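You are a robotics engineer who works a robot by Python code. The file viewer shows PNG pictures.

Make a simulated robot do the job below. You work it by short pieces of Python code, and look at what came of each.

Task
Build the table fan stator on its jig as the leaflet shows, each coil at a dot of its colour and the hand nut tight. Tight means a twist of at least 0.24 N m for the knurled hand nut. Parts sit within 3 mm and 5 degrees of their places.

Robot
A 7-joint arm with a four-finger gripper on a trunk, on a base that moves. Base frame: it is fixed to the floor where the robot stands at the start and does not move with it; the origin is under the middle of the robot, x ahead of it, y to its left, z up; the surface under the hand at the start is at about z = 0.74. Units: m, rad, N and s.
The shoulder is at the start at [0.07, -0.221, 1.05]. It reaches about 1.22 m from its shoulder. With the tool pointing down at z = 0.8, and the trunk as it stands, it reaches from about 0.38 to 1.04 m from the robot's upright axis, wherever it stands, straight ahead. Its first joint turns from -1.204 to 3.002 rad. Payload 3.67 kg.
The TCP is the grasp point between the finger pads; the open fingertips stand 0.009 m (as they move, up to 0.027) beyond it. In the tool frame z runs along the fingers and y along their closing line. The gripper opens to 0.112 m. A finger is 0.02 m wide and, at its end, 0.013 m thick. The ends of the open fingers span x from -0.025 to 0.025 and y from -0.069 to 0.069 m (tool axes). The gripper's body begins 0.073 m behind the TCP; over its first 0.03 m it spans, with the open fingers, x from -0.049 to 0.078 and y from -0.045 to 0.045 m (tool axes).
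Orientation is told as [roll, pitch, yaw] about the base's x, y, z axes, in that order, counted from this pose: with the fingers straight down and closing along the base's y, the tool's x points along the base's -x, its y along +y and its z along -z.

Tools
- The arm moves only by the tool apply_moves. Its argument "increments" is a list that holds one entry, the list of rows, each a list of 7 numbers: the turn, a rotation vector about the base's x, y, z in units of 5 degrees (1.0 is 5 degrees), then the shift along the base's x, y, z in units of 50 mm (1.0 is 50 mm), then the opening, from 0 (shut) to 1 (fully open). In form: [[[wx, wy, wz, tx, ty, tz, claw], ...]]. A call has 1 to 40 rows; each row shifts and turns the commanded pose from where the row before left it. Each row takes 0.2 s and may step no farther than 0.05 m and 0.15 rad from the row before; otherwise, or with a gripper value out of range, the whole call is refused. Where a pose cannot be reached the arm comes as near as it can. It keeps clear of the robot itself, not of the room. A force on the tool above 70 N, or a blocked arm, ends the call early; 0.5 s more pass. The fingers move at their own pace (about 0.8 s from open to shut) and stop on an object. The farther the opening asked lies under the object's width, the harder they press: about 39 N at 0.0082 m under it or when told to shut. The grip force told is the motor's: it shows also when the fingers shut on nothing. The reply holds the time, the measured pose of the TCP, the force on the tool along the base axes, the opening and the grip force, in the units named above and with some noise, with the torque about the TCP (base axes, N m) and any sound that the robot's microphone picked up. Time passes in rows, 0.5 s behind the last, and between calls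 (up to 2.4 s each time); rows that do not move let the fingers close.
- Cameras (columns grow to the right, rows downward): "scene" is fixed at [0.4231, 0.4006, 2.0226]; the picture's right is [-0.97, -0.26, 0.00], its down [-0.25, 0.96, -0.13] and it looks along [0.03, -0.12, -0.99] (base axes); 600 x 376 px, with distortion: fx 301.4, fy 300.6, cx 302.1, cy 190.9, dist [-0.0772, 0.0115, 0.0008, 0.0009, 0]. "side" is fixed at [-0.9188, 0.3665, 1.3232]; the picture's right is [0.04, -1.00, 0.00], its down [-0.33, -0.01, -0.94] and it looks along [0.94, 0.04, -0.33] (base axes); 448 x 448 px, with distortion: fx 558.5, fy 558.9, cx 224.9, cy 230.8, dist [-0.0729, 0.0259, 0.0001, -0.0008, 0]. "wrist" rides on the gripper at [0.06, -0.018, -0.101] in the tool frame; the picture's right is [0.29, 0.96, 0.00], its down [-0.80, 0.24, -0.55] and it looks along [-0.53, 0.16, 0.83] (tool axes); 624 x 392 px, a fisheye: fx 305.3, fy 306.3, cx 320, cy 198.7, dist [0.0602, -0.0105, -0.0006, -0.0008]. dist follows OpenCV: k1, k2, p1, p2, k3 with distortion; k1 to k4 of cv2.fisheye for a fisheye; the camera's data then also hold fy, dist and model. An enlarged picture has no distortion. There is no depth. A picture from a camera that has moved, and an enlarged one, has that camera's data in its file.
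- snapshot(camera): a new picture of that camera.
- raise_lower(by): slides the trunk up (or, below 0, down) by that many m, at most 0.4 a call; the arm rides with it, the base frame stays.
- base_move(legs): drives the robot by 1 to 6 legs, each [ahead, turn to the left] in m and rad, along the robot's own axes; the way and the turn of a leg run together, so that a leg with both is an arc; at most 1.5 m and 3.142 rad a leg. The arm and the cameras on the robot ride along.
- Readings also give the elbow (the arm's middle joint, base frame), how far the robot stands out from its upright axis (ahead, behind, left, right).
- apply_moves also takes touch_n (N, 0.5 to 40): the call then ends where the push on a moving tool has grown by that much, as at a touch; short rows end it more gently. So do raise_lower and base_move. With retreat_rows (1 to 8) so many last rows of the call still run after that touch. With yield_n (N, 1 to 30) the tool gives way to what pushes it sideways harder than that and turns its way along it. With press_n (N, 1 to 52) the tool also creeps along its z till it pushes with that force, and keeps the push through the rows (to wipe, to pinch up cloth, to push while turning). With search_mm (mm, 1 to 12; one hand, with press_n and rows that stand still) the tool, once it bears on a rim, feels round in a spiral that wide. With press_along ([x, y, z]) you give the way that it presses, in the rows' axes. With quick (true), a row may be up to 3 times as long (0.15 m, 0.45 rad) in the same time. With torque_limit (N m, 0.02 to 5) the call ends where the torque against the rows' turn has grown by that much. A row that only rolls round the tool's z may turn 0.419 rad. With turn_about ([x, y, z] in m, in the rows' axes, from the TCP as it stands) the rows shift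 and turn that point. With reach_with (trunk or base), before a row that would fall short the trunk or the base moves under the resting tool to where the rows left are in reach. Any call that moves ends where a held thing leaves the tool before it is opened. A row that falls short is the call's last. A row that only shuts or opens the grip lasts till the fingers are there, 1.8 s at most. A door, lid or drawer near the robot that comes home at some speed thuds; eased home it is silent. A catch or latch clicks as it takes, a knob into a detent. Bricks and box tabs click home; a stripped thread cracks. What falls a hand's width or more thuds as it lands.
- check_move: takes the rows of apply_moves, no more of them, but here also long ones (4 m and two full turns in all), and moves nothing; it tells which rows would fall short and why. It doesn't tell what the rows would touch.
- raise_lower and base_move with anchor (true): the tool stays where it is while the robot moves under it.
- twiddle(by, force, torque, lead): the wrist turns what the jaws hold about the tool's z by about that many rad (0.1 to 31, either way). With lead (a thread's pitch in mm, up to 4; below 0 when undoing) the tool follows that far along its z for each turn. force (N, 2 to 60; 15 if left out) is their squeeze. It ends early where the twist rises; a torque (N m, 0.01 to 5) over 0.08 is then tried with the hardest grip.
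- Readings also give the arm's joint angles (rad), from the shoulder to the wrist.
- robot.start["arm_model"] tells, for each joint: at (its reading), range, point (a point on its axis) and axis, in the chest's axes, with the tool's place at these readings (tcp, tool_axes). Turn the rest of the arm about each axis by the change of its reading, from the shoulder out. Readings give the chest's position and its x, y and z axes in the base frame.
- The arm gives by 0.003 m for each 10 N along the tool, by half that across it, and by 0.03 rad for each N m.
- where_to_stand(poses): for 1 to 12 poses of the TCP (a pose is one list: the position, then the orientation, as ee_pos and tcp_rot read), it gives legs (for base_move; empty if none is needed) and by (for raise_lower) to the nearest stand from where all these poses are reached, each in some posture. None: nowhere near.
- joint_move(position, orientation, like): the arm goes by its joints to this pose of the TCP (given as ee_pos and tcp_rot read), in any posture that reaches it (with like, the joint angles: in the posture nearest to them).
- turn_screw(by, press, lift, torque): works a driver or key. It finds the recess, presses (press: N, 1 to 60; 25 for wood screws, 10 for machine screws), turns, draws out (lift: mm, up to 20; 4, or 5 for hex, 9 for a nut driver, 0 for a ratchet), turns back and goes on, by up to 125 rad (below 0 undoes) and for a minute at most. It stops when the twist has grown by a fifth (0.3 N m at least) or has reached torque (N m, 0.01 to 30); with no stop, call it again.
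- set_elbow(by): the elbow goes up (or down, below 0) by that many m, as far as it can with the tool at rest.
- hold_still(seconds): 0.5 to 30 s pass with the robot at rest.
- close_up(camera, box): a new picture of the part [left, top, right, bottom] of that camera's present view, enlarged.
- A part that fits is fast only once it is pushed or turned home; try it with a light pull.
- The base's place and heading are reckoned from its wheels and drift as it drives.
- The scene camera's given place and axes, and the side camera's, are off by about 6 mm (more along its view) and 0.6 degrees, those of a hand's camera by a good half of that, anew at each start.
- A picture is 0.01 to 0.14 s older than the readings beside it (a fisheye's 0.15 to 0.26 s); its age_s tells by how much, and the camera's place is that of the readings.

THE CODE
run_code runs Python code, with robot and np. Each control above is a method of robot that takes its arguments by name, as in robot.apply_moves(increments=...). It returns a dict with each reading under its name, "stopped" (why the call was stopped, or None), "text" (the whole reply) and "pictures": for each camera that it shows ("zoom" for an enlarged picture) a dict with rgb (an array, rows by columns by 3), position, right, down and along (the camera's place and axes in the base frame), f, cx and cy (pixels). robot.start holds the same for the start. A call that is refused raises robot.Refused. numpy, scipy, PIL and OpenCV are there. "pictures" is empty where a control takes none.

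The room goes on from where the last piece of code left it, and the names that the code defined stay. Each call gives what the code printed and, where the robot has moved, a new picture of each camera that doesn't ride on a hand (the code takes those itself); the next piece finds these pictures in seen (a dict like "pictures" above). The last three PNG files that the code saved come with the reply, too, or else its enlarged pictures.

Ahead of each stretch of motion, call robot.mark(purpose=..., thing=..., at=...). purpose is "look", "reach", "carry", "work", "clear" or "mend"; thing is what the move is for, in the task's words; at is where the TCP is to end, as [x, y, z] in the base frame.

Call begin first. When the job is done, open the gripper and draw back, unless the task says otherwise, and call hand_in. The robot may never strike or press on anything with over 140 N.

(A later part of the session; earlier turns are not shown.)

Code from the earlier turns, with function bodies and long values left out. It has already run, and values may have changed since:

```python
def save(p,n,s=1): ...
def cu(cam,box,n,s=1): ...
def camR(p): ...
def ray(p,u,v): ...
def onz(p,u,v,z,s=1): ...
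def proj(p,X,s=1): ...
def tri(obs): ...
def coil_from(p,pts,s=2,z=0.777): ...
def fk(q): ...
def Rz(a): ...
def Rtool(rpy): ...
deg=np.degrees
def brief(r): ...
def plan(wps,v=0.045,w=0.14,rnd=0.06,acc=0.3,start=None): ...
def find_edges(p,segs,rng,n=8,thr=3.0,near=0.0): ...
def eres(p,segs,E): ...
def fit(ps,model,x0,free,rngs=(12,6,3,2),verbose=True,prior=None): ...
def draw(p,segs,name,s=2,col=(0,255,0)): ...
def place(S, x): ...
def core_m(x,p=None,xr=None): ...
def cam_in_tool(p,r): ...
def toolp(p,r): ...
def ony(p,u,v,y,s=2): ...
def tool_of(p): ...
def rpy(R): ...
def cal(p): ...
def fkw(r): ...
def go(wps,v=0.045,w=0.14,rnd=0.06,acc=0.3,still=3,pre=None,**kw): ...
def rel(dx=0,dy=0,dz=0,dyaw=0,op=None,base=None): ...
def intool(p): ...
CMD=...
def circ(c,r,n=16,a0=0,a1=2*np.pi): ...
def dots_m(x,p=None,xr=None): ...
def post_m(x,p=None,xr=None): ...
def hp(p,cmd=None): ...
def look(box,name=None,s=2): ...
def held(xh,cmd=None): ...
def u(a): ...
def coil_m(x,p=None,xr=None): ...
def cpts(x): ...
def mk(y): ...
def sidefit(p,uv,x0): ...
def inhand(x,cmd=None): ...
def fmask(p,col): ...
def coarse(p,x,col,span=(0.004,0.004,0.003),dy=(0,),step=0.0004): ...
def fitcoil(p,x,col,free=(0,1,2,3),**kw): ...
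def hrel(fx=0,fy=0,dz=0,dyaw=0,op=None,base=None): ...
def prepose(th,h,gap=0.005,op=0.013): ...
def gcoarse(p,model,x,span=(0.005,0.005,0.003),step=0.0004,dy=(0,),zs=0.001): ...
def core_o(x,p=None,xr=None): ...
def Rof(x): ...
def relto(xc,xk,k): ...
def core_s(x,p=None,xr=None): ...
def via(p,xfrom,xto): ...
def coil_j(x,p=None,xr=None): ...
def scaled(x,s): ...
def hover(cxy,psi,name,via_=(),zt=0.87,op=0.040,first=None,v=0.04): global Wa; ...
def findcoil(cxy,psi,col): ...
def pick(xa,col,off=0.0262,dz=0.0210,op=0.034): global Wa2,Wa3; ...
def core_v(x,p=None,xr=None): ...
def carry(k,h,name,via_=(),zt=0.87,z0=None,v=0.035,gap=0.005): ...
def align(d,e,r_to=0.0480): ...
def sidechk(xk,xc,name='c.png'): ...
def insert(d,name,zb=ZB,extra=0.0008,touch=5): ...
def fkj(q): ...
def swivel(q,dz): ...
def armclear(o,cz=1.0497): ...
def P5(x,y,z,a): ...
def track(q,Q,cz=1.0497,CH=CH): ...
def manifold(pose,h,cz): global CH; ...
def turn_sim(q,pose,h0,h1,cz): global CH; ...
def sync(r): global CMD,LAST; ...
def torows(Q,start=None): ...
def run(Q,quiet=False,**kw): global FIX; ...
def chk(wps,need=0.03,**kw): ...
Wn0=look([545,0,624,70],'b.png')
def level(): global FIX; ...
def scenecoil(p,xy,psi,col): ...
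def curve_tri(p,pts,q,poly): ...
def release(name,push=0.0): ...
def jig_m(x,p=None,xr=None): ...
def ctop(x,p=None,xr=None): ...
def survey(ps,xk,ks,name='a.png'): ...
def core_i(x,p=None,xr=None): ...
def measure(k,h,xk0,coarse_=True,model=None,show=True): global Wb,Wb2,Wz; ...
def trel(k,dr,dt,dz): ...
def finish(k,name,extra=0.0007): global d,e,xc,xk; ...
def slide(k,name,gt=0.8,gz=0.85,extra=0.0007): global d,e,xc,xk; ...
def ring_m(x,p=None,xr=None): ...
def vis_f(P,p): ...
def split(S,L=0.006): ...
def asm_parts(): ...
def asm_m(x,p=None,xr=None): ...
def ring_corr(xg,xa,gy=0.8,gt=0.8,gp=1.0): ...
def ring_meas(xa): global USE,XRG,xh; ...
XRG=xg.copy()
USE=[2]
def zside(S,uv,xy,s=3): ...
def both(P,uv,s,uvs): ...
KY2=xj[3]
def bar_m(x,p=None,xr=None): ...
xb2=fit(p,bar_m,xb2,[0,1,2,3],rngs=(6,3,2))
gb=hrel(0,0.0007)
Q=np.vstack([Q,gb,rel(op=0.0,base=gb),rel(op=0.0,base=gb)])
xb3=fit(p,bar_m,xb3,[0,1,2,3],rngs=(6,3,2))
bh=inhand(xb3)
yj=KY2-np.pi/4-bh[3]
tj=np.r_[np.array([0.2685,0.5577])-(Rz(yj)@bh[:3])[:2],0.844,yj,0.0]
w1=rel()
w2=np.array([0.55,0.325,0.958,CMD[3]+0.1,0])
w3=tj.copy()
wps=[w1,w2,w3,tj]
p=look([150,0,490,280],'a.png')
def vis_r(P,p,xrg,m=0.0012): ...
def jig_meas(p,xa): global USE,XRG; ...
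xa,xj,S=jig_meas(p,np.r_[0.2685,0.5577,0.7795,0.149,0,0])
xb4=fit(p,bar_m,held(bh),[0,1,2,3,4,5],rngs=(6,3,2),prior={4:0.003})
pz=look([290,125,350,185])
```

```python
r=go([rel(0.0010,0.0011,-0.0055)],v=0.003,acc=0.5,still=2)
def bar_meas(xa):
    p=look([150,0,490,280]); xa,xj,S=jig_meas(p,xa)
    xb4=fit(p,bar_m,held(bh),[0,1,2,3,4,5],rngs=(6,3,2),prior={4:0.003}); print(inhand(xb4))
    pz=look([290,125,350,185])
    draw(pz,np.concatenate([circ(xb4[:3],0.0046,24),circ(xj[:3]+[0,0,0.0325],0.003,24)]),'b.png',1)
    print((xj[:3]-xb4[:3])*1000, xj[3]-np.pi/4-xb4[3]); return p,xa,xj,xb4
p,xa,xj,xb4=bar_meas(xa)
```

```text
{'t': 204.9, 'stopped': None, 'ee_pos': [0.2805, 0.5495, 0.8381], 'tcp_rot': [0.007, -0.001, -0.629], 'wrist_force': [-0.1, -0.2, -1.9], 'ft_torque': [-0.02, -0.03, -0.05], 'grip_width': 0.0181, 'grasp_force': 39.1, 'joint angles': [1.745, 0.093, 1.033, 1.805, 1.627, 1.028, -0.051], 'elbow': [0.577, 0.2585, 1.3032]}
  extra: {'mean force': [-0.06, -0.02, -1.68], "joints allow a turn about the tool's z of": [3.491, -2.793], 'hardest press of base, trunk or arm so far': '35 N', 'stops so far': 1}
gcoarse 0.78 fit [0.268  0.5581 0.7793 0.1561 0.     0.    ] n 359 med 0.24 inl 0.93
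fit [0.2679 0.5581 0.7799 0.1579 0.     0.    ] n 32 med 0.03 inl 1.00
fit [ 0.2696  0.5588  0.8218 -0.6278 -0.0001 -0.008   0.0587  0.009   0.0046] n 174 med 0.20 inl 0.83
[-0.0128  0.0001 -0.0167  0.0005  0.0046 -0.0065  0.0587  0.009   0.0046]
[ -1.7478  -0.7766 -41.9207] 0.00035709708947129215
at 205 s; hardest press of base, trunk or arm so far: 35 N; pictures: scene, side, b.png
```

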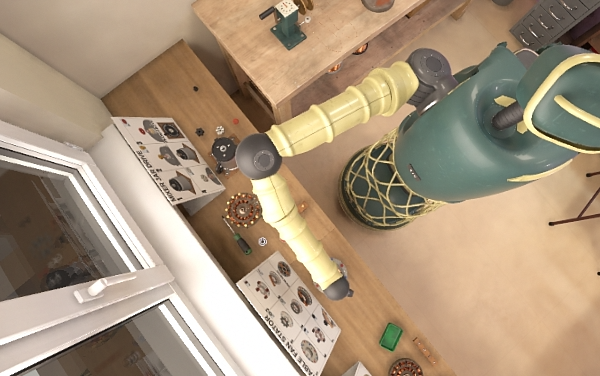

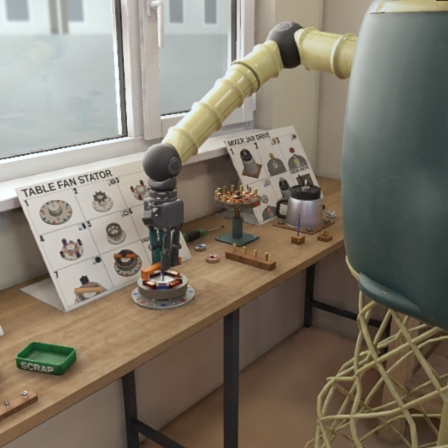

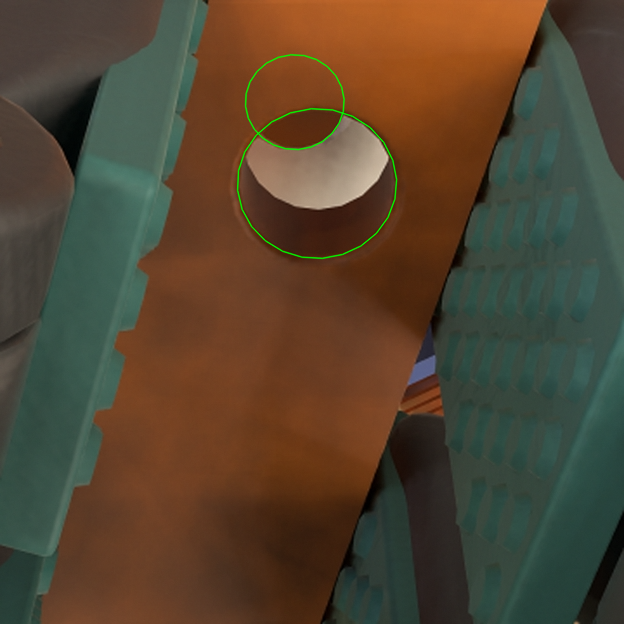

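```python
q1=rel(-0.0010,-0.0005,-0.0005); q2=rel(dz=-0.004,base=q1); q3=rel(dz=-0.0175,base=q2)
Q=np.vstack([q1,np.linspace(q1,q2,4)[1:],plan([q3],v=0.004,acc=0.5,start=q2),q3,q3])
r=run(Q,touch_n=6); print(CMD)
p,xa,xj,xb4=bar_meas(xa); save(p,'a.png',2)
cu('side',[126,238,200,312],'c.png',2)
```

```text
{'t': 207.5, 'stopped': None, 'ee_pos': [0.2782, 0.5503, 0.8167], 'tcp_rot': [0.007, 0.001, -0.628], 'wrist_force': [-0.4, -0.6, -1.4], 'ft_torque': [-0.01, 0.01, -0.06], 'grip_width': 0.0181, 'grasp_force': 38.9, 'joint angles': [1.719, 0.08, 1.014, 1.789, 1.602, 1.009, -0.044], 'elbow': [0.5755, 0.2662, 1.2931]}
  extra: {'mean force': [-0.1, -0.69, -1.26], "joints allow a turn about the tool's z of": [2.967, -2.967], 'hardest press of base, trunk or arm so far': '35 N', 'stops so far': 1}
[ 0.2789  0.5507  0.8165 -0.6283  0.    ]
gcoarse 0.79 fit [0.2684 0.5576 0.7792 0.1541 0.     0.    ] n 374 med 0.24 inl 0.97
fit [0.2684 0.5576 0.7798 0.1572 0.     0.    ] n 32 med 0.04 inl 1.00
fit [ 0.2687  0.5583  0.7998 -0.627   0.     -0.011   0.0587  0.009   0.0046] n 173 med 0.25 inl 0.79
[-0.0128  0.0002 -0.0167  0.0013  0.0065 -0.0089  0.0587  0.009   0.0046]
[ -0.2636  -0.7899 -19.9321] -0.0012182785586769551
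at 208 s; hardest press of base, trunk or arm so far: 35 N; pictures: scene, side, b.png, a.png, c.png
```

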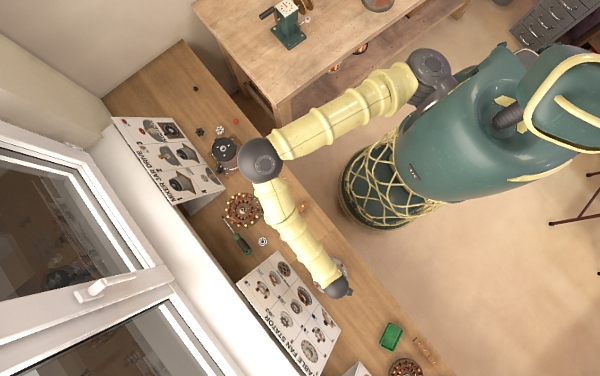

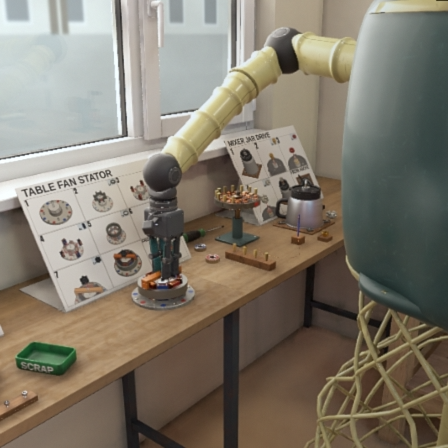

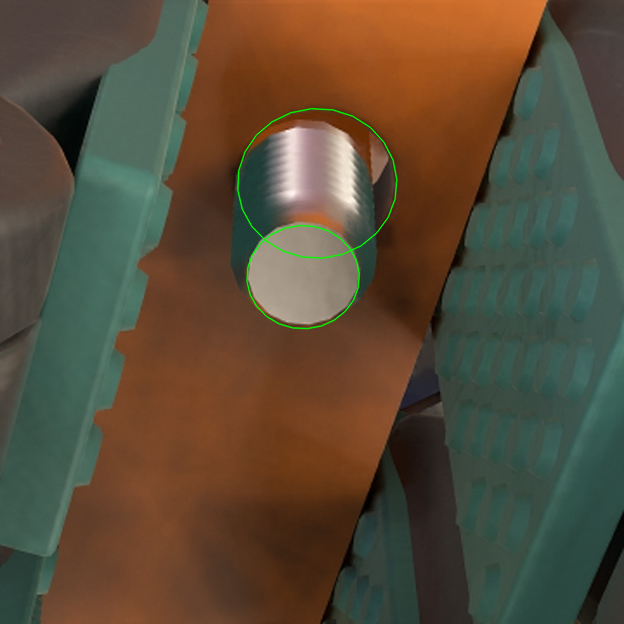

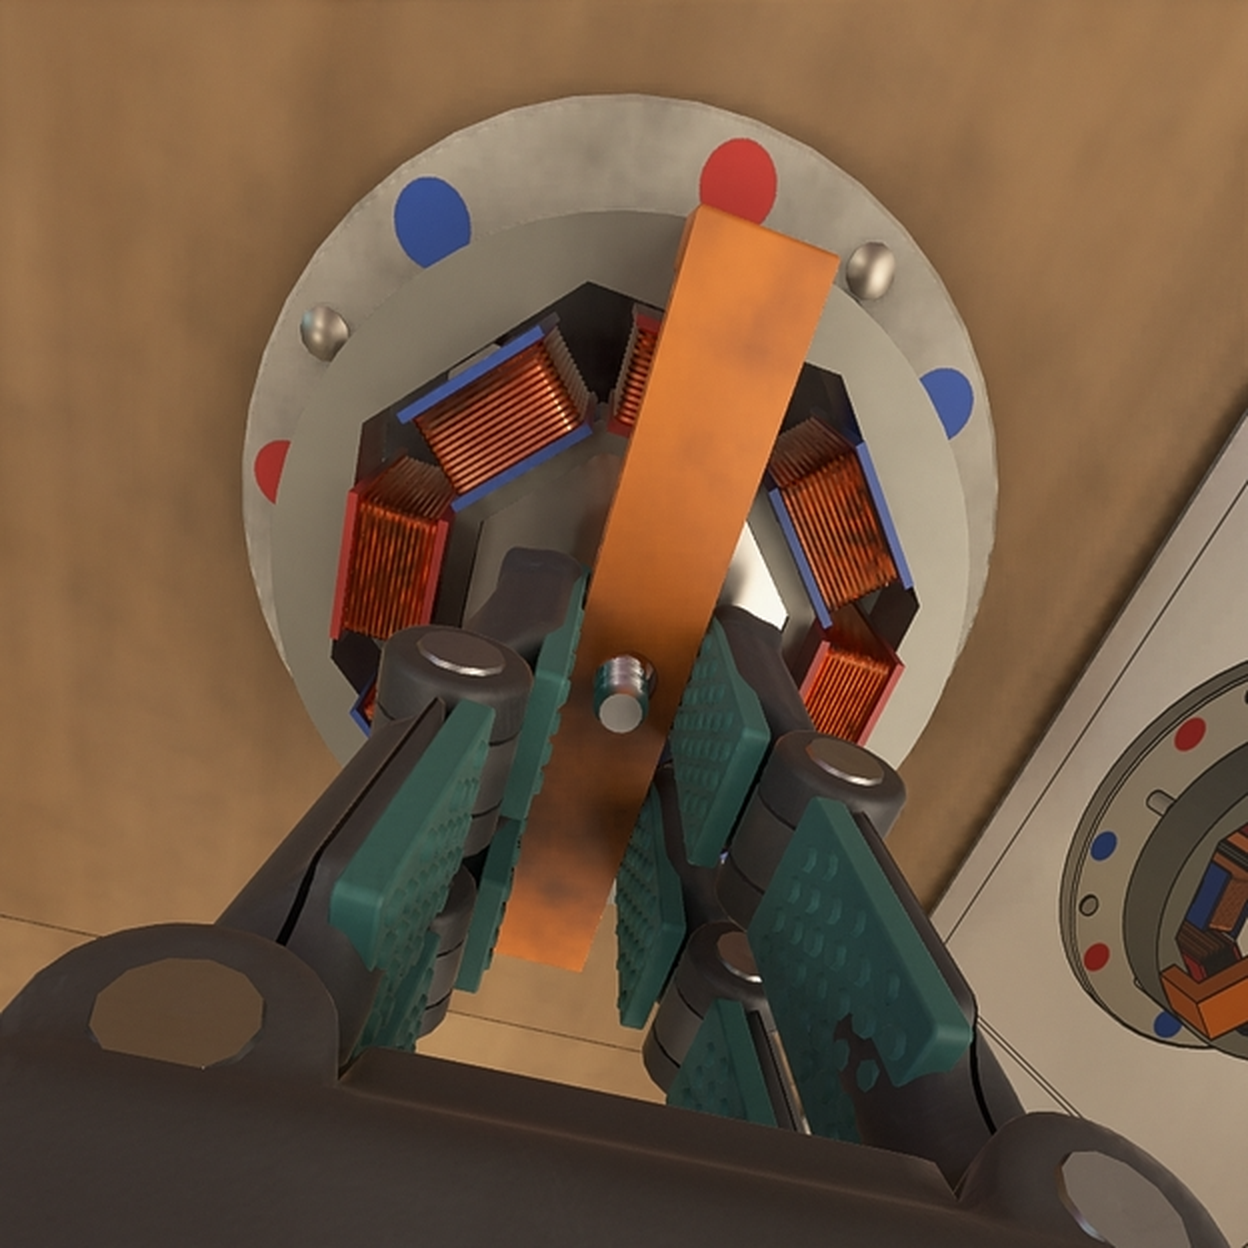

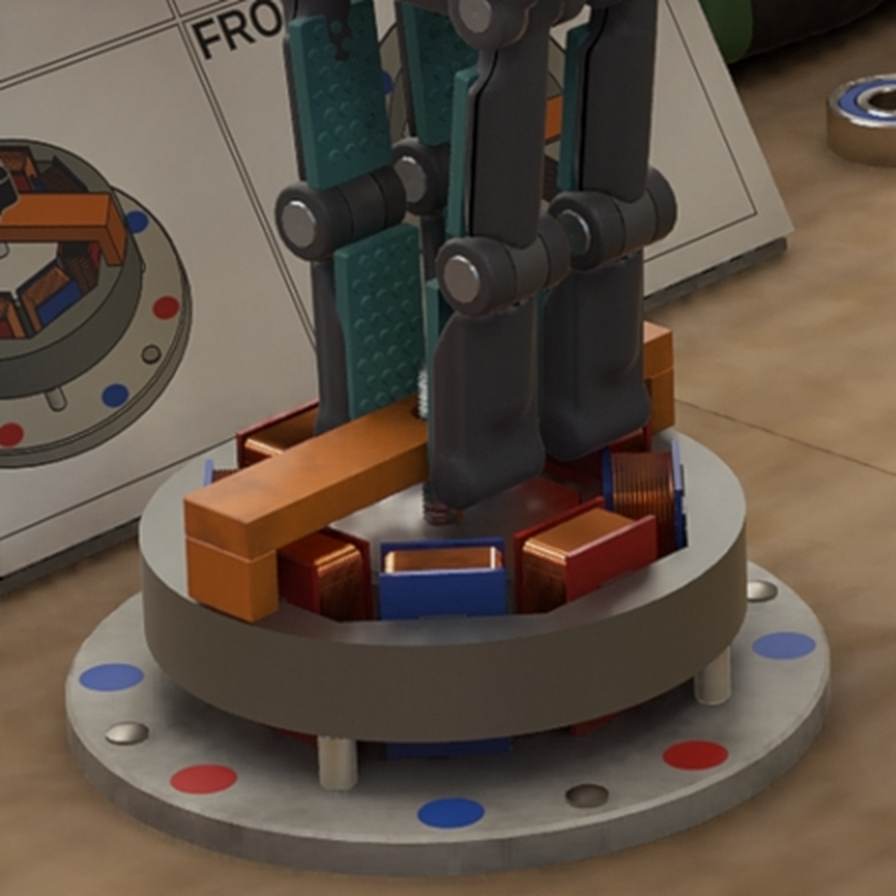

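```python
Sn=cu('scene',[160,100,240,160],'a.png',2)
save(Wn0,'b.png',2)
print(Wn0['position'],Wn0.get('cmd'))
cu('side',[62,235,152,325],'c.png',3)
```

```text
[0.7889 0.088  0.9371] [ 0.7846  0.0237  0.826  -1.8797  0.04  ]
at 208 s; hardest press of base, trunk or arm so far: 35 N; pictures: a.png, b.png, c.png
```

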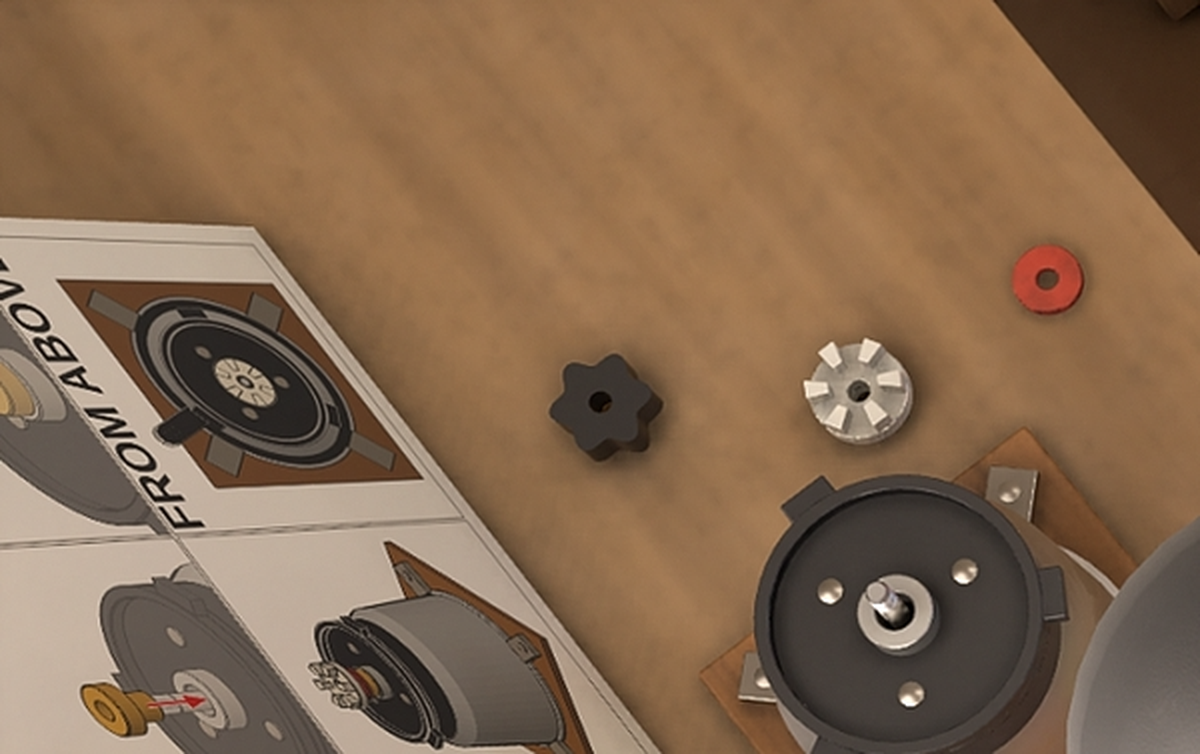

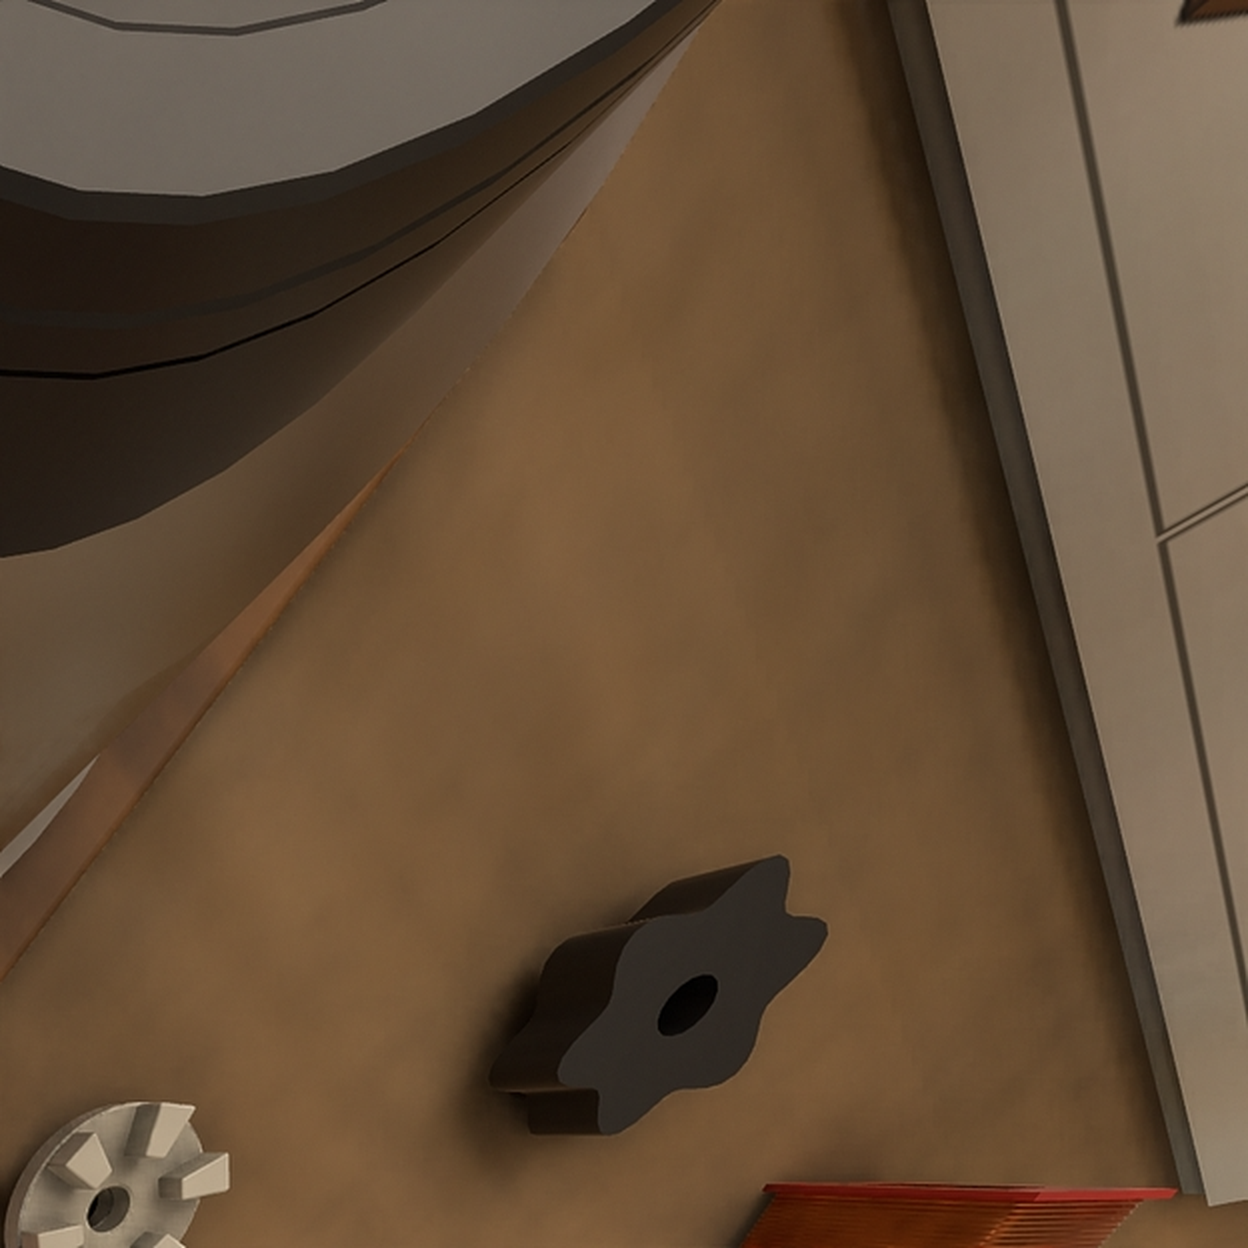

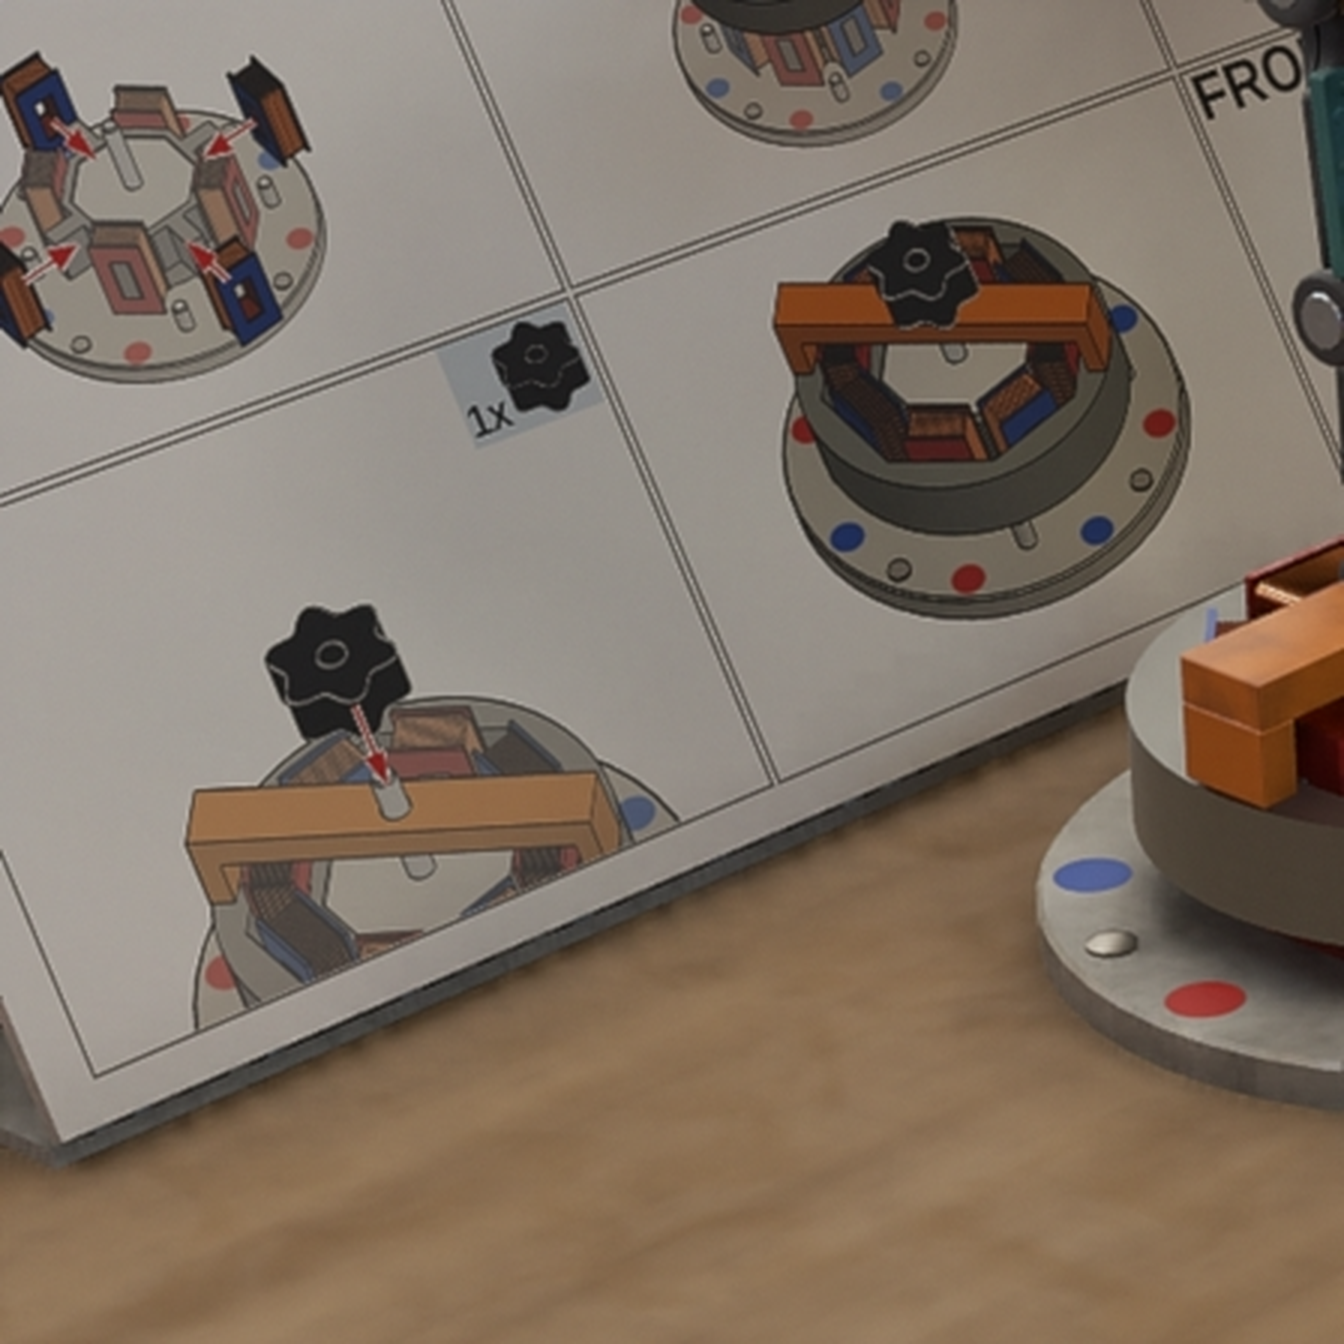

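```python
L6=np.array([onz(Sn,*q,0.76,2) for q in [(617,354),(568,365),(549,412),(582,449),(633,439),(652,392)]]); cn=L6.mean(0)
an=np.arctan2(*(L6-cn)[:,1::-1].T); a6=np.angle(np.exp(6j*an).mean())/6
print(cn,np.linalg.norm(L6-cn,axis=1),deg(an),deg(a6))
print('height',[ (z,onz(Sn,663,404,z,2)-onz(Sn,652,392,0.76,2)) for z in (0.75,0.745,0.74)])
print('Wn0',onz(Wn0,688,1005,0.76,2))
Nc=np.array([0.979,0.106])
for k in (-2,-1,0,1):
    yn=a6+k*np.pi/3; tn=np.r_[Nc,0.83,yn,0.048]
    w1=rel(op=0.034); w1[2]=0.89
    w2=np.array([0.53,0.345,0.958,CMD[3]+(yn-CMD[3])*0.4,0.04]); w3=tn.copy(); w3[2]=0.958
    print(deg(yn),chk([w1,w2,w3,tn],rnd=[0.035,0.08,0.07]))
```

```text
[0.9693 0.1027 0.76  ] [0.0186 0.0184 0.0186 0.0185 0.0186 0.0188] [ -91.6492  -33.538    26.6019   86.7059  146.7036 -154.0213] 26.799532421677153
height [(0.75, array([-0.001 ,  0.0009, -0.01  ])), (0.745, array([ 0.0011, -0.0003, -0.015 ])), (0.74, array([ 0.0031, -0.0015, -0.02  ]))]
Wn0 [0.9826 0.1064 0.76  ]
26 rows: every row is in reach | winder clearance 0.083 elbow end [ 0.7134 -0.2238  1.2805] min z 1.28 max nd 0.55 lim [0.88 0.49 1.5  0.4  1.03 0.76 2.46]
-93.20046757832283 True
26 rows: every row is in reach | winder clearance 0.078 elbow end [ 0.713  -0.2278  1.2741] min z 1.27 max nd 0.55 lim [0.91 0.49 1.5  0.4  1.05 0.74 1.42]
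-33.20046757832284 True
26 rows: every row is in reach | winder clearance 0.073 elbow end [ 0.7125 -0.231   1.2687] min z 1.27 max nd 0.55 lim [0.93 0.49 1.5  0.4  1.07 0.73 0.38]
26.799532421677153 True
26 rows: would fall short: row 20, 21, 22, 23 (row 20: joint 7 at its end (1 is at the shoulder); short by 0.042 m and 0.105 rad; another posture of the arm reaches the last pose; with reach_with the robot looks for a place from which the rows are in reach) | winder clearance 0.049 elbow end [ 0.7021 -0.1464  1.3975] min z 1.28 max nd 0.55 lim [0.02 0.49 1.5  0.04 1.11 0.74 0.05]
86.79953242167716 False
at 208 s; hardest press of base, trunk or arm so far: 35 N; pictures: scene, side
```

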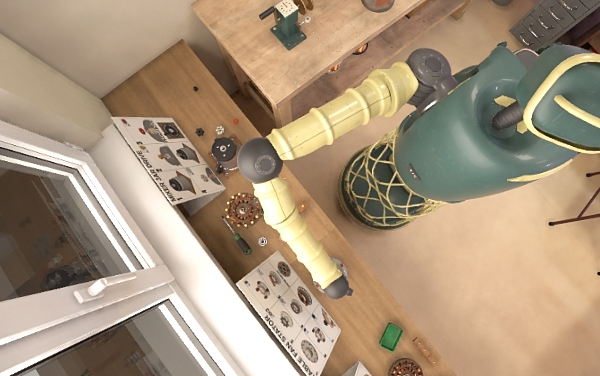

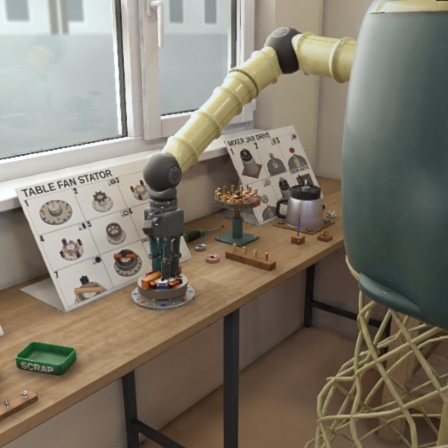

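```python
yn=a6-np.pi/3+0.008; tn=np.r_[Nc,0.815,yn,0.050]
robot.mark(purpose='clear',thing='clamp bar',at=[float(CMD[0]),float(CMD[1]),0.89])
r=run(np.array([rel(op=0.030)]),quiet=True)
p=look([150,0,490,280]); xb5=fit(p,bar_m,xb4,[0,1,2,3,4,5],rngs=(6,3,2),prior={4:0.003}); print((xj[:3]-xb5[:3])*1000, xj[3]-np.pi/4-xb5[3])
KC3=xj[:3].copy()
w1=rel(op=0.030); w1[2]=0.89
w2=np.array([0.53,0.345,0.958,CMD[3]+(yn-CMD[3])*0.4,0.04]); w3=tn.copy(); w3[2]=0.958
lo=tn.copy(); lo[2]=0.77
if chk([w1,w2,w3,lo],rnd=[0.035,0.08,0.07]):
    robot.mark(purpose='reach',thing='hand nut',at=[float(Nc[0]),float(Nc[1]),0.772])
    r=go([w1,w2,w3,tn],rnd=[0.035,0.08,0.07],acc=0.22,still=3)
    p=look([240,60,400,220],'a.png')
    cu('scene',[160,0,330,160],'b.png',2)
```

```text
fit [ 0.2683  0.5581  0.7974 -0.6283  0.     -0.0024  0.0587  0.009   0.0046] n 173 med 0.12 inl 0.95
[  0.1155  -0.5271 -17.5686] 2.6735682555956153e-05
27 rows: every row is in reach | winder clearance 0.059 elbow end [ 0.7192 -0.2058  1.2504] min z 1.25 max nd 0.55 lim [0.91 0.49 1.5  0.4  1.03 0.75 1.4 ]
{'t': 214.8, 'stopped': None, 'ee_pos': [0.9796, 0.1063, 0.8147], 'tcp_rot': [0.007, 0.001, -0.57], 'wrist_force': [-0.3, 0.0, -0.3], 'ft_torque': [-0.01, -0.01, -0.01], 'grip_width': 0.0481, 'grasp_force': 0.0, 'joint angles': [1.808, 1.094, 0.792, 1.368, 1.82, 1.038, -1.595], 'elbow': [0.7127, -0.2215, 1.2698]}
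  extra: {'mean force': [0.06, 0.12, -0.12], "joints allow a turn about the tool's z of": [4.712, -1.396], 'hardest press of base, trunk or arm so far': '35 N', 'stops so far': 1}
at 215 s; hardest press of base, trunk or arm so far: 35 N; pictures: scene, side, a.png, b.png
```

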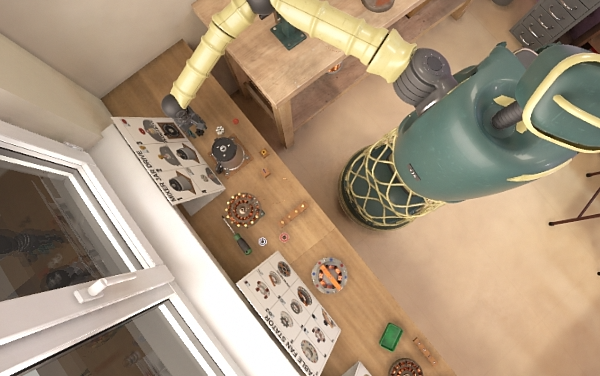

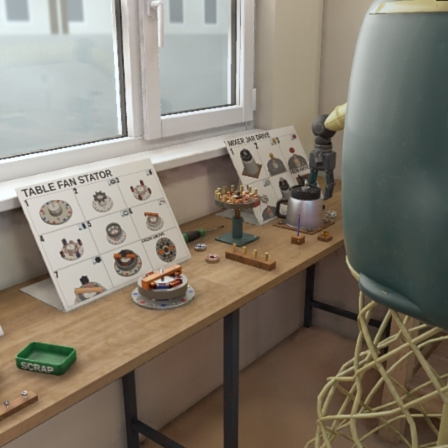

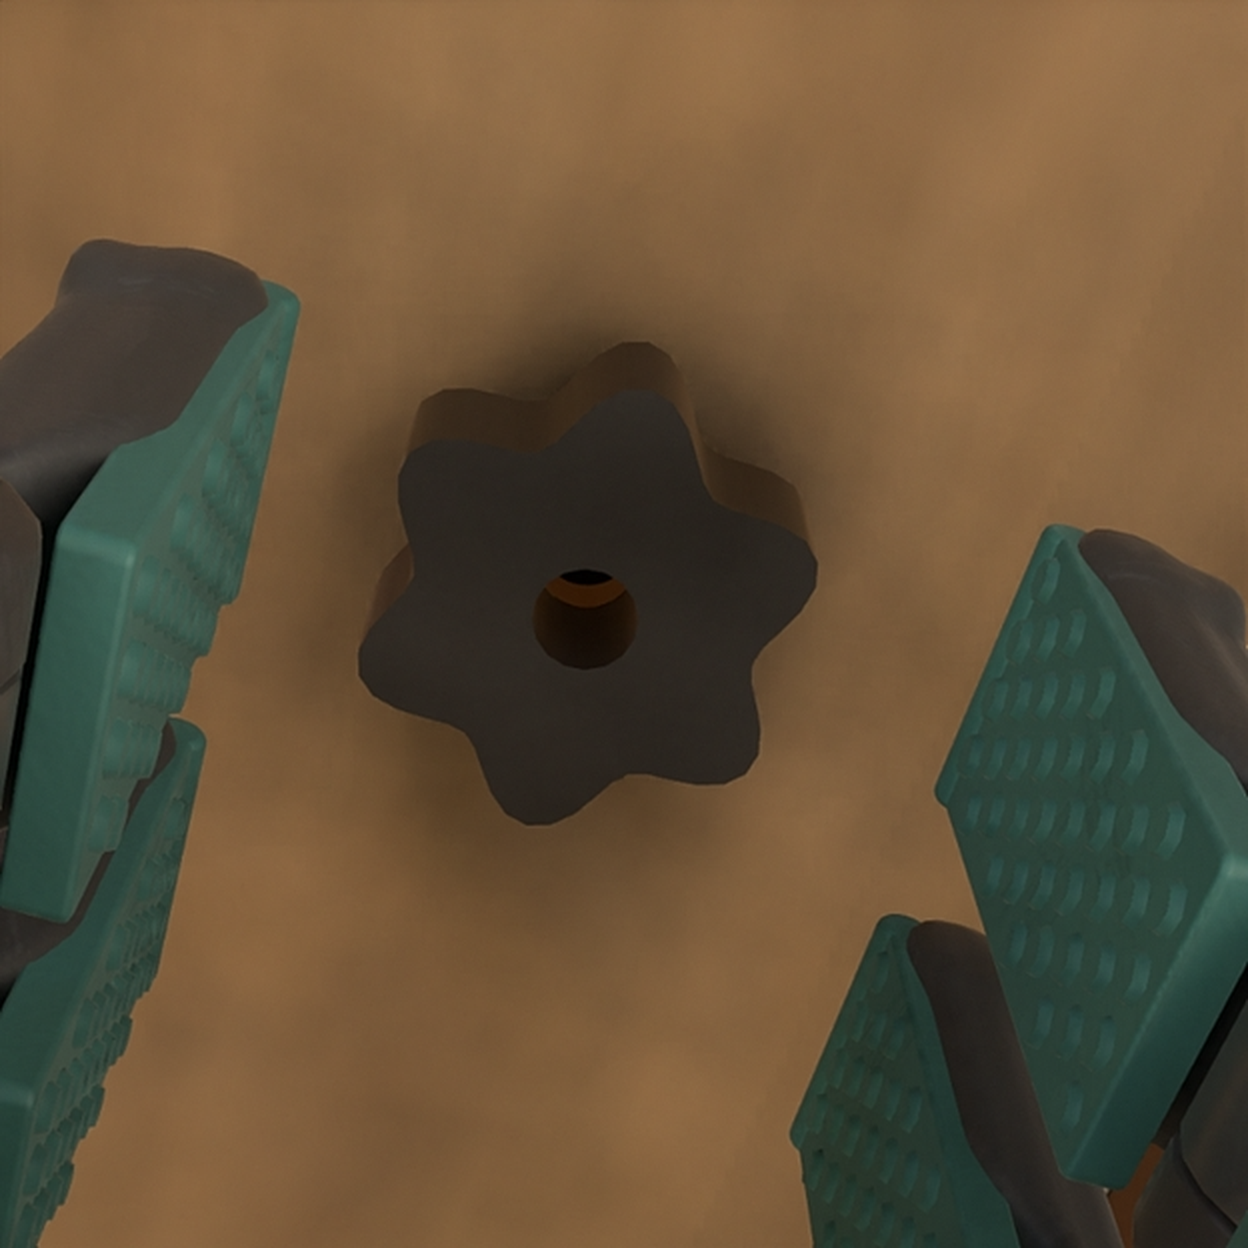

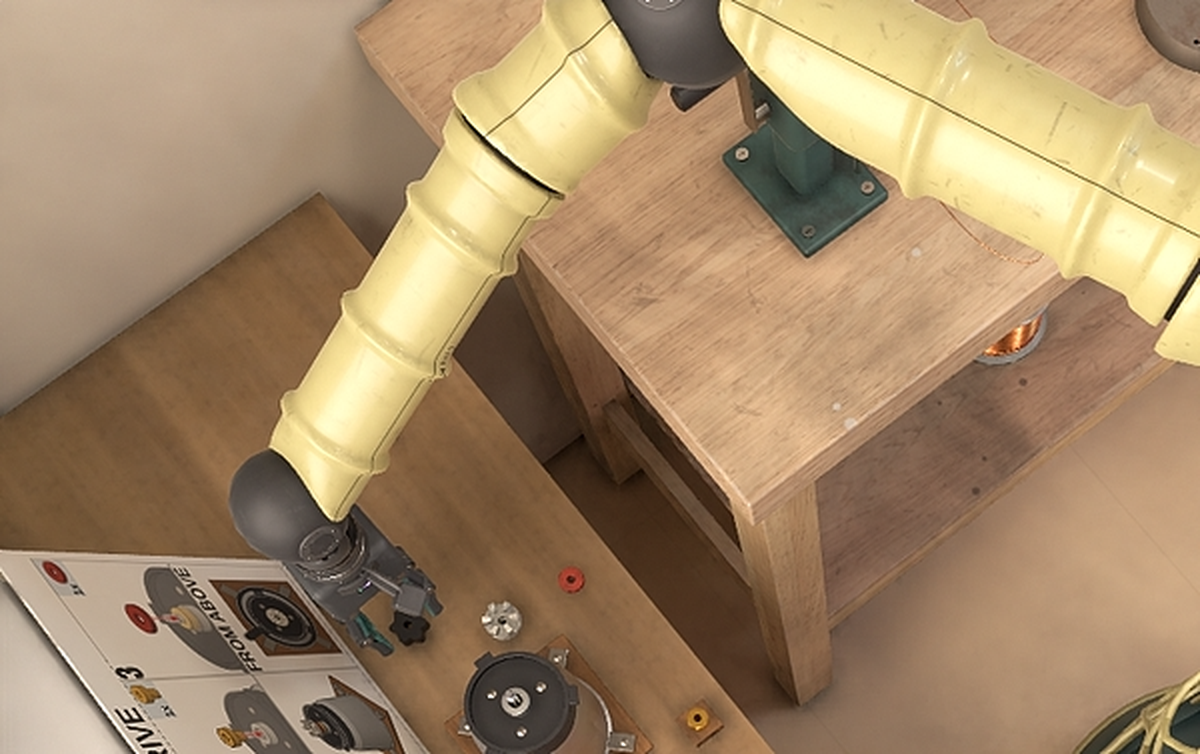

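```python
def star(x,z=0,n=72):
    R,A,B=x[6:9]; a=np.linspace(0,2*np.pi,n+1); r=R-A*(1-np.cos(6*a))/2-B*(1-np.cos(12*a))/2
    P=np.c_[r*np.cos(a),r*np.sin(a),np.full(n+1,z)]; return np.stack([P[:-1],P[1:]],1)
def nut_m(x,p=None,xr=None): return place(np.concatenate([star(x),circ([0,0,0],x[9],16)]),x)
xn=np.r_[onz(p,585,619,0.759,2),yn,0,0,0.0186,0.0048,0,0.004]
xn=fit(p,nut_m,xn,[0,1,3,6,7,8,9],rngs=(10,5,3,2)); Pn1=p
print(inhand(xn))
print('scene',fit(Sn,nut_m,np.r_[cn,xn[3:]],[0,1,3,6],rngs=(4,2,2)))
xw=fit(Wn0,nut_m,np.r_[0.9826,0.1064,0.76,xn[3:]],[0,1,2,3],rngs=(8,4,2,2))
print(tri([(p,585,619,2),(Wn0,688,1005,2)]))
draw(p,np.concatenate([nut_m(xn),place(star(xn,-0.013),xn),place(circ([0,0,-0.013],xn[9]),xn),place(circ([0,0,-0.018],xn[9]),xn)]),'a.png')
draw(Wn0,np.concatenate([nut_m(xw),place(star(xw,-0.013),xw)]),'b.png')
cu('side',[300,170,350,220],'c.png',2)
```

```text
fit [ 0.981   0.1062  0.759  -0.5488  0.      0.      0.019   0.005  -0.      0.0042] n 144 med 0.10 inl 1.00
[ 0.0016  0.0012 -0.056   0.0226  0.      0.      0.019   0.005  -0.      0.0042]
fit [ 0.9694  0.1027  0.76   -0.558   0.      0.      0.0188  0.005  -0.      0.0042] n 76 med 0.18 inl 0.92
scene [ 0.9694  0.1027  0.76   -0.558   0.      0.      0.0188  0.005  -0.      0.0042]
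fit [ 0.9821  0.1063  0.7603 -0.5459  0.      0.      0.019   0.005  -0.      0.0042] n 88 med 0.11 inl 0.98
(array([0.9798, 0.1064, 0.7625]), [0.0003, 0.0003])
at 215 s; hardest press of base, trunk or arm so far: 35 N; pictures: a.png, b.png, c.png
```

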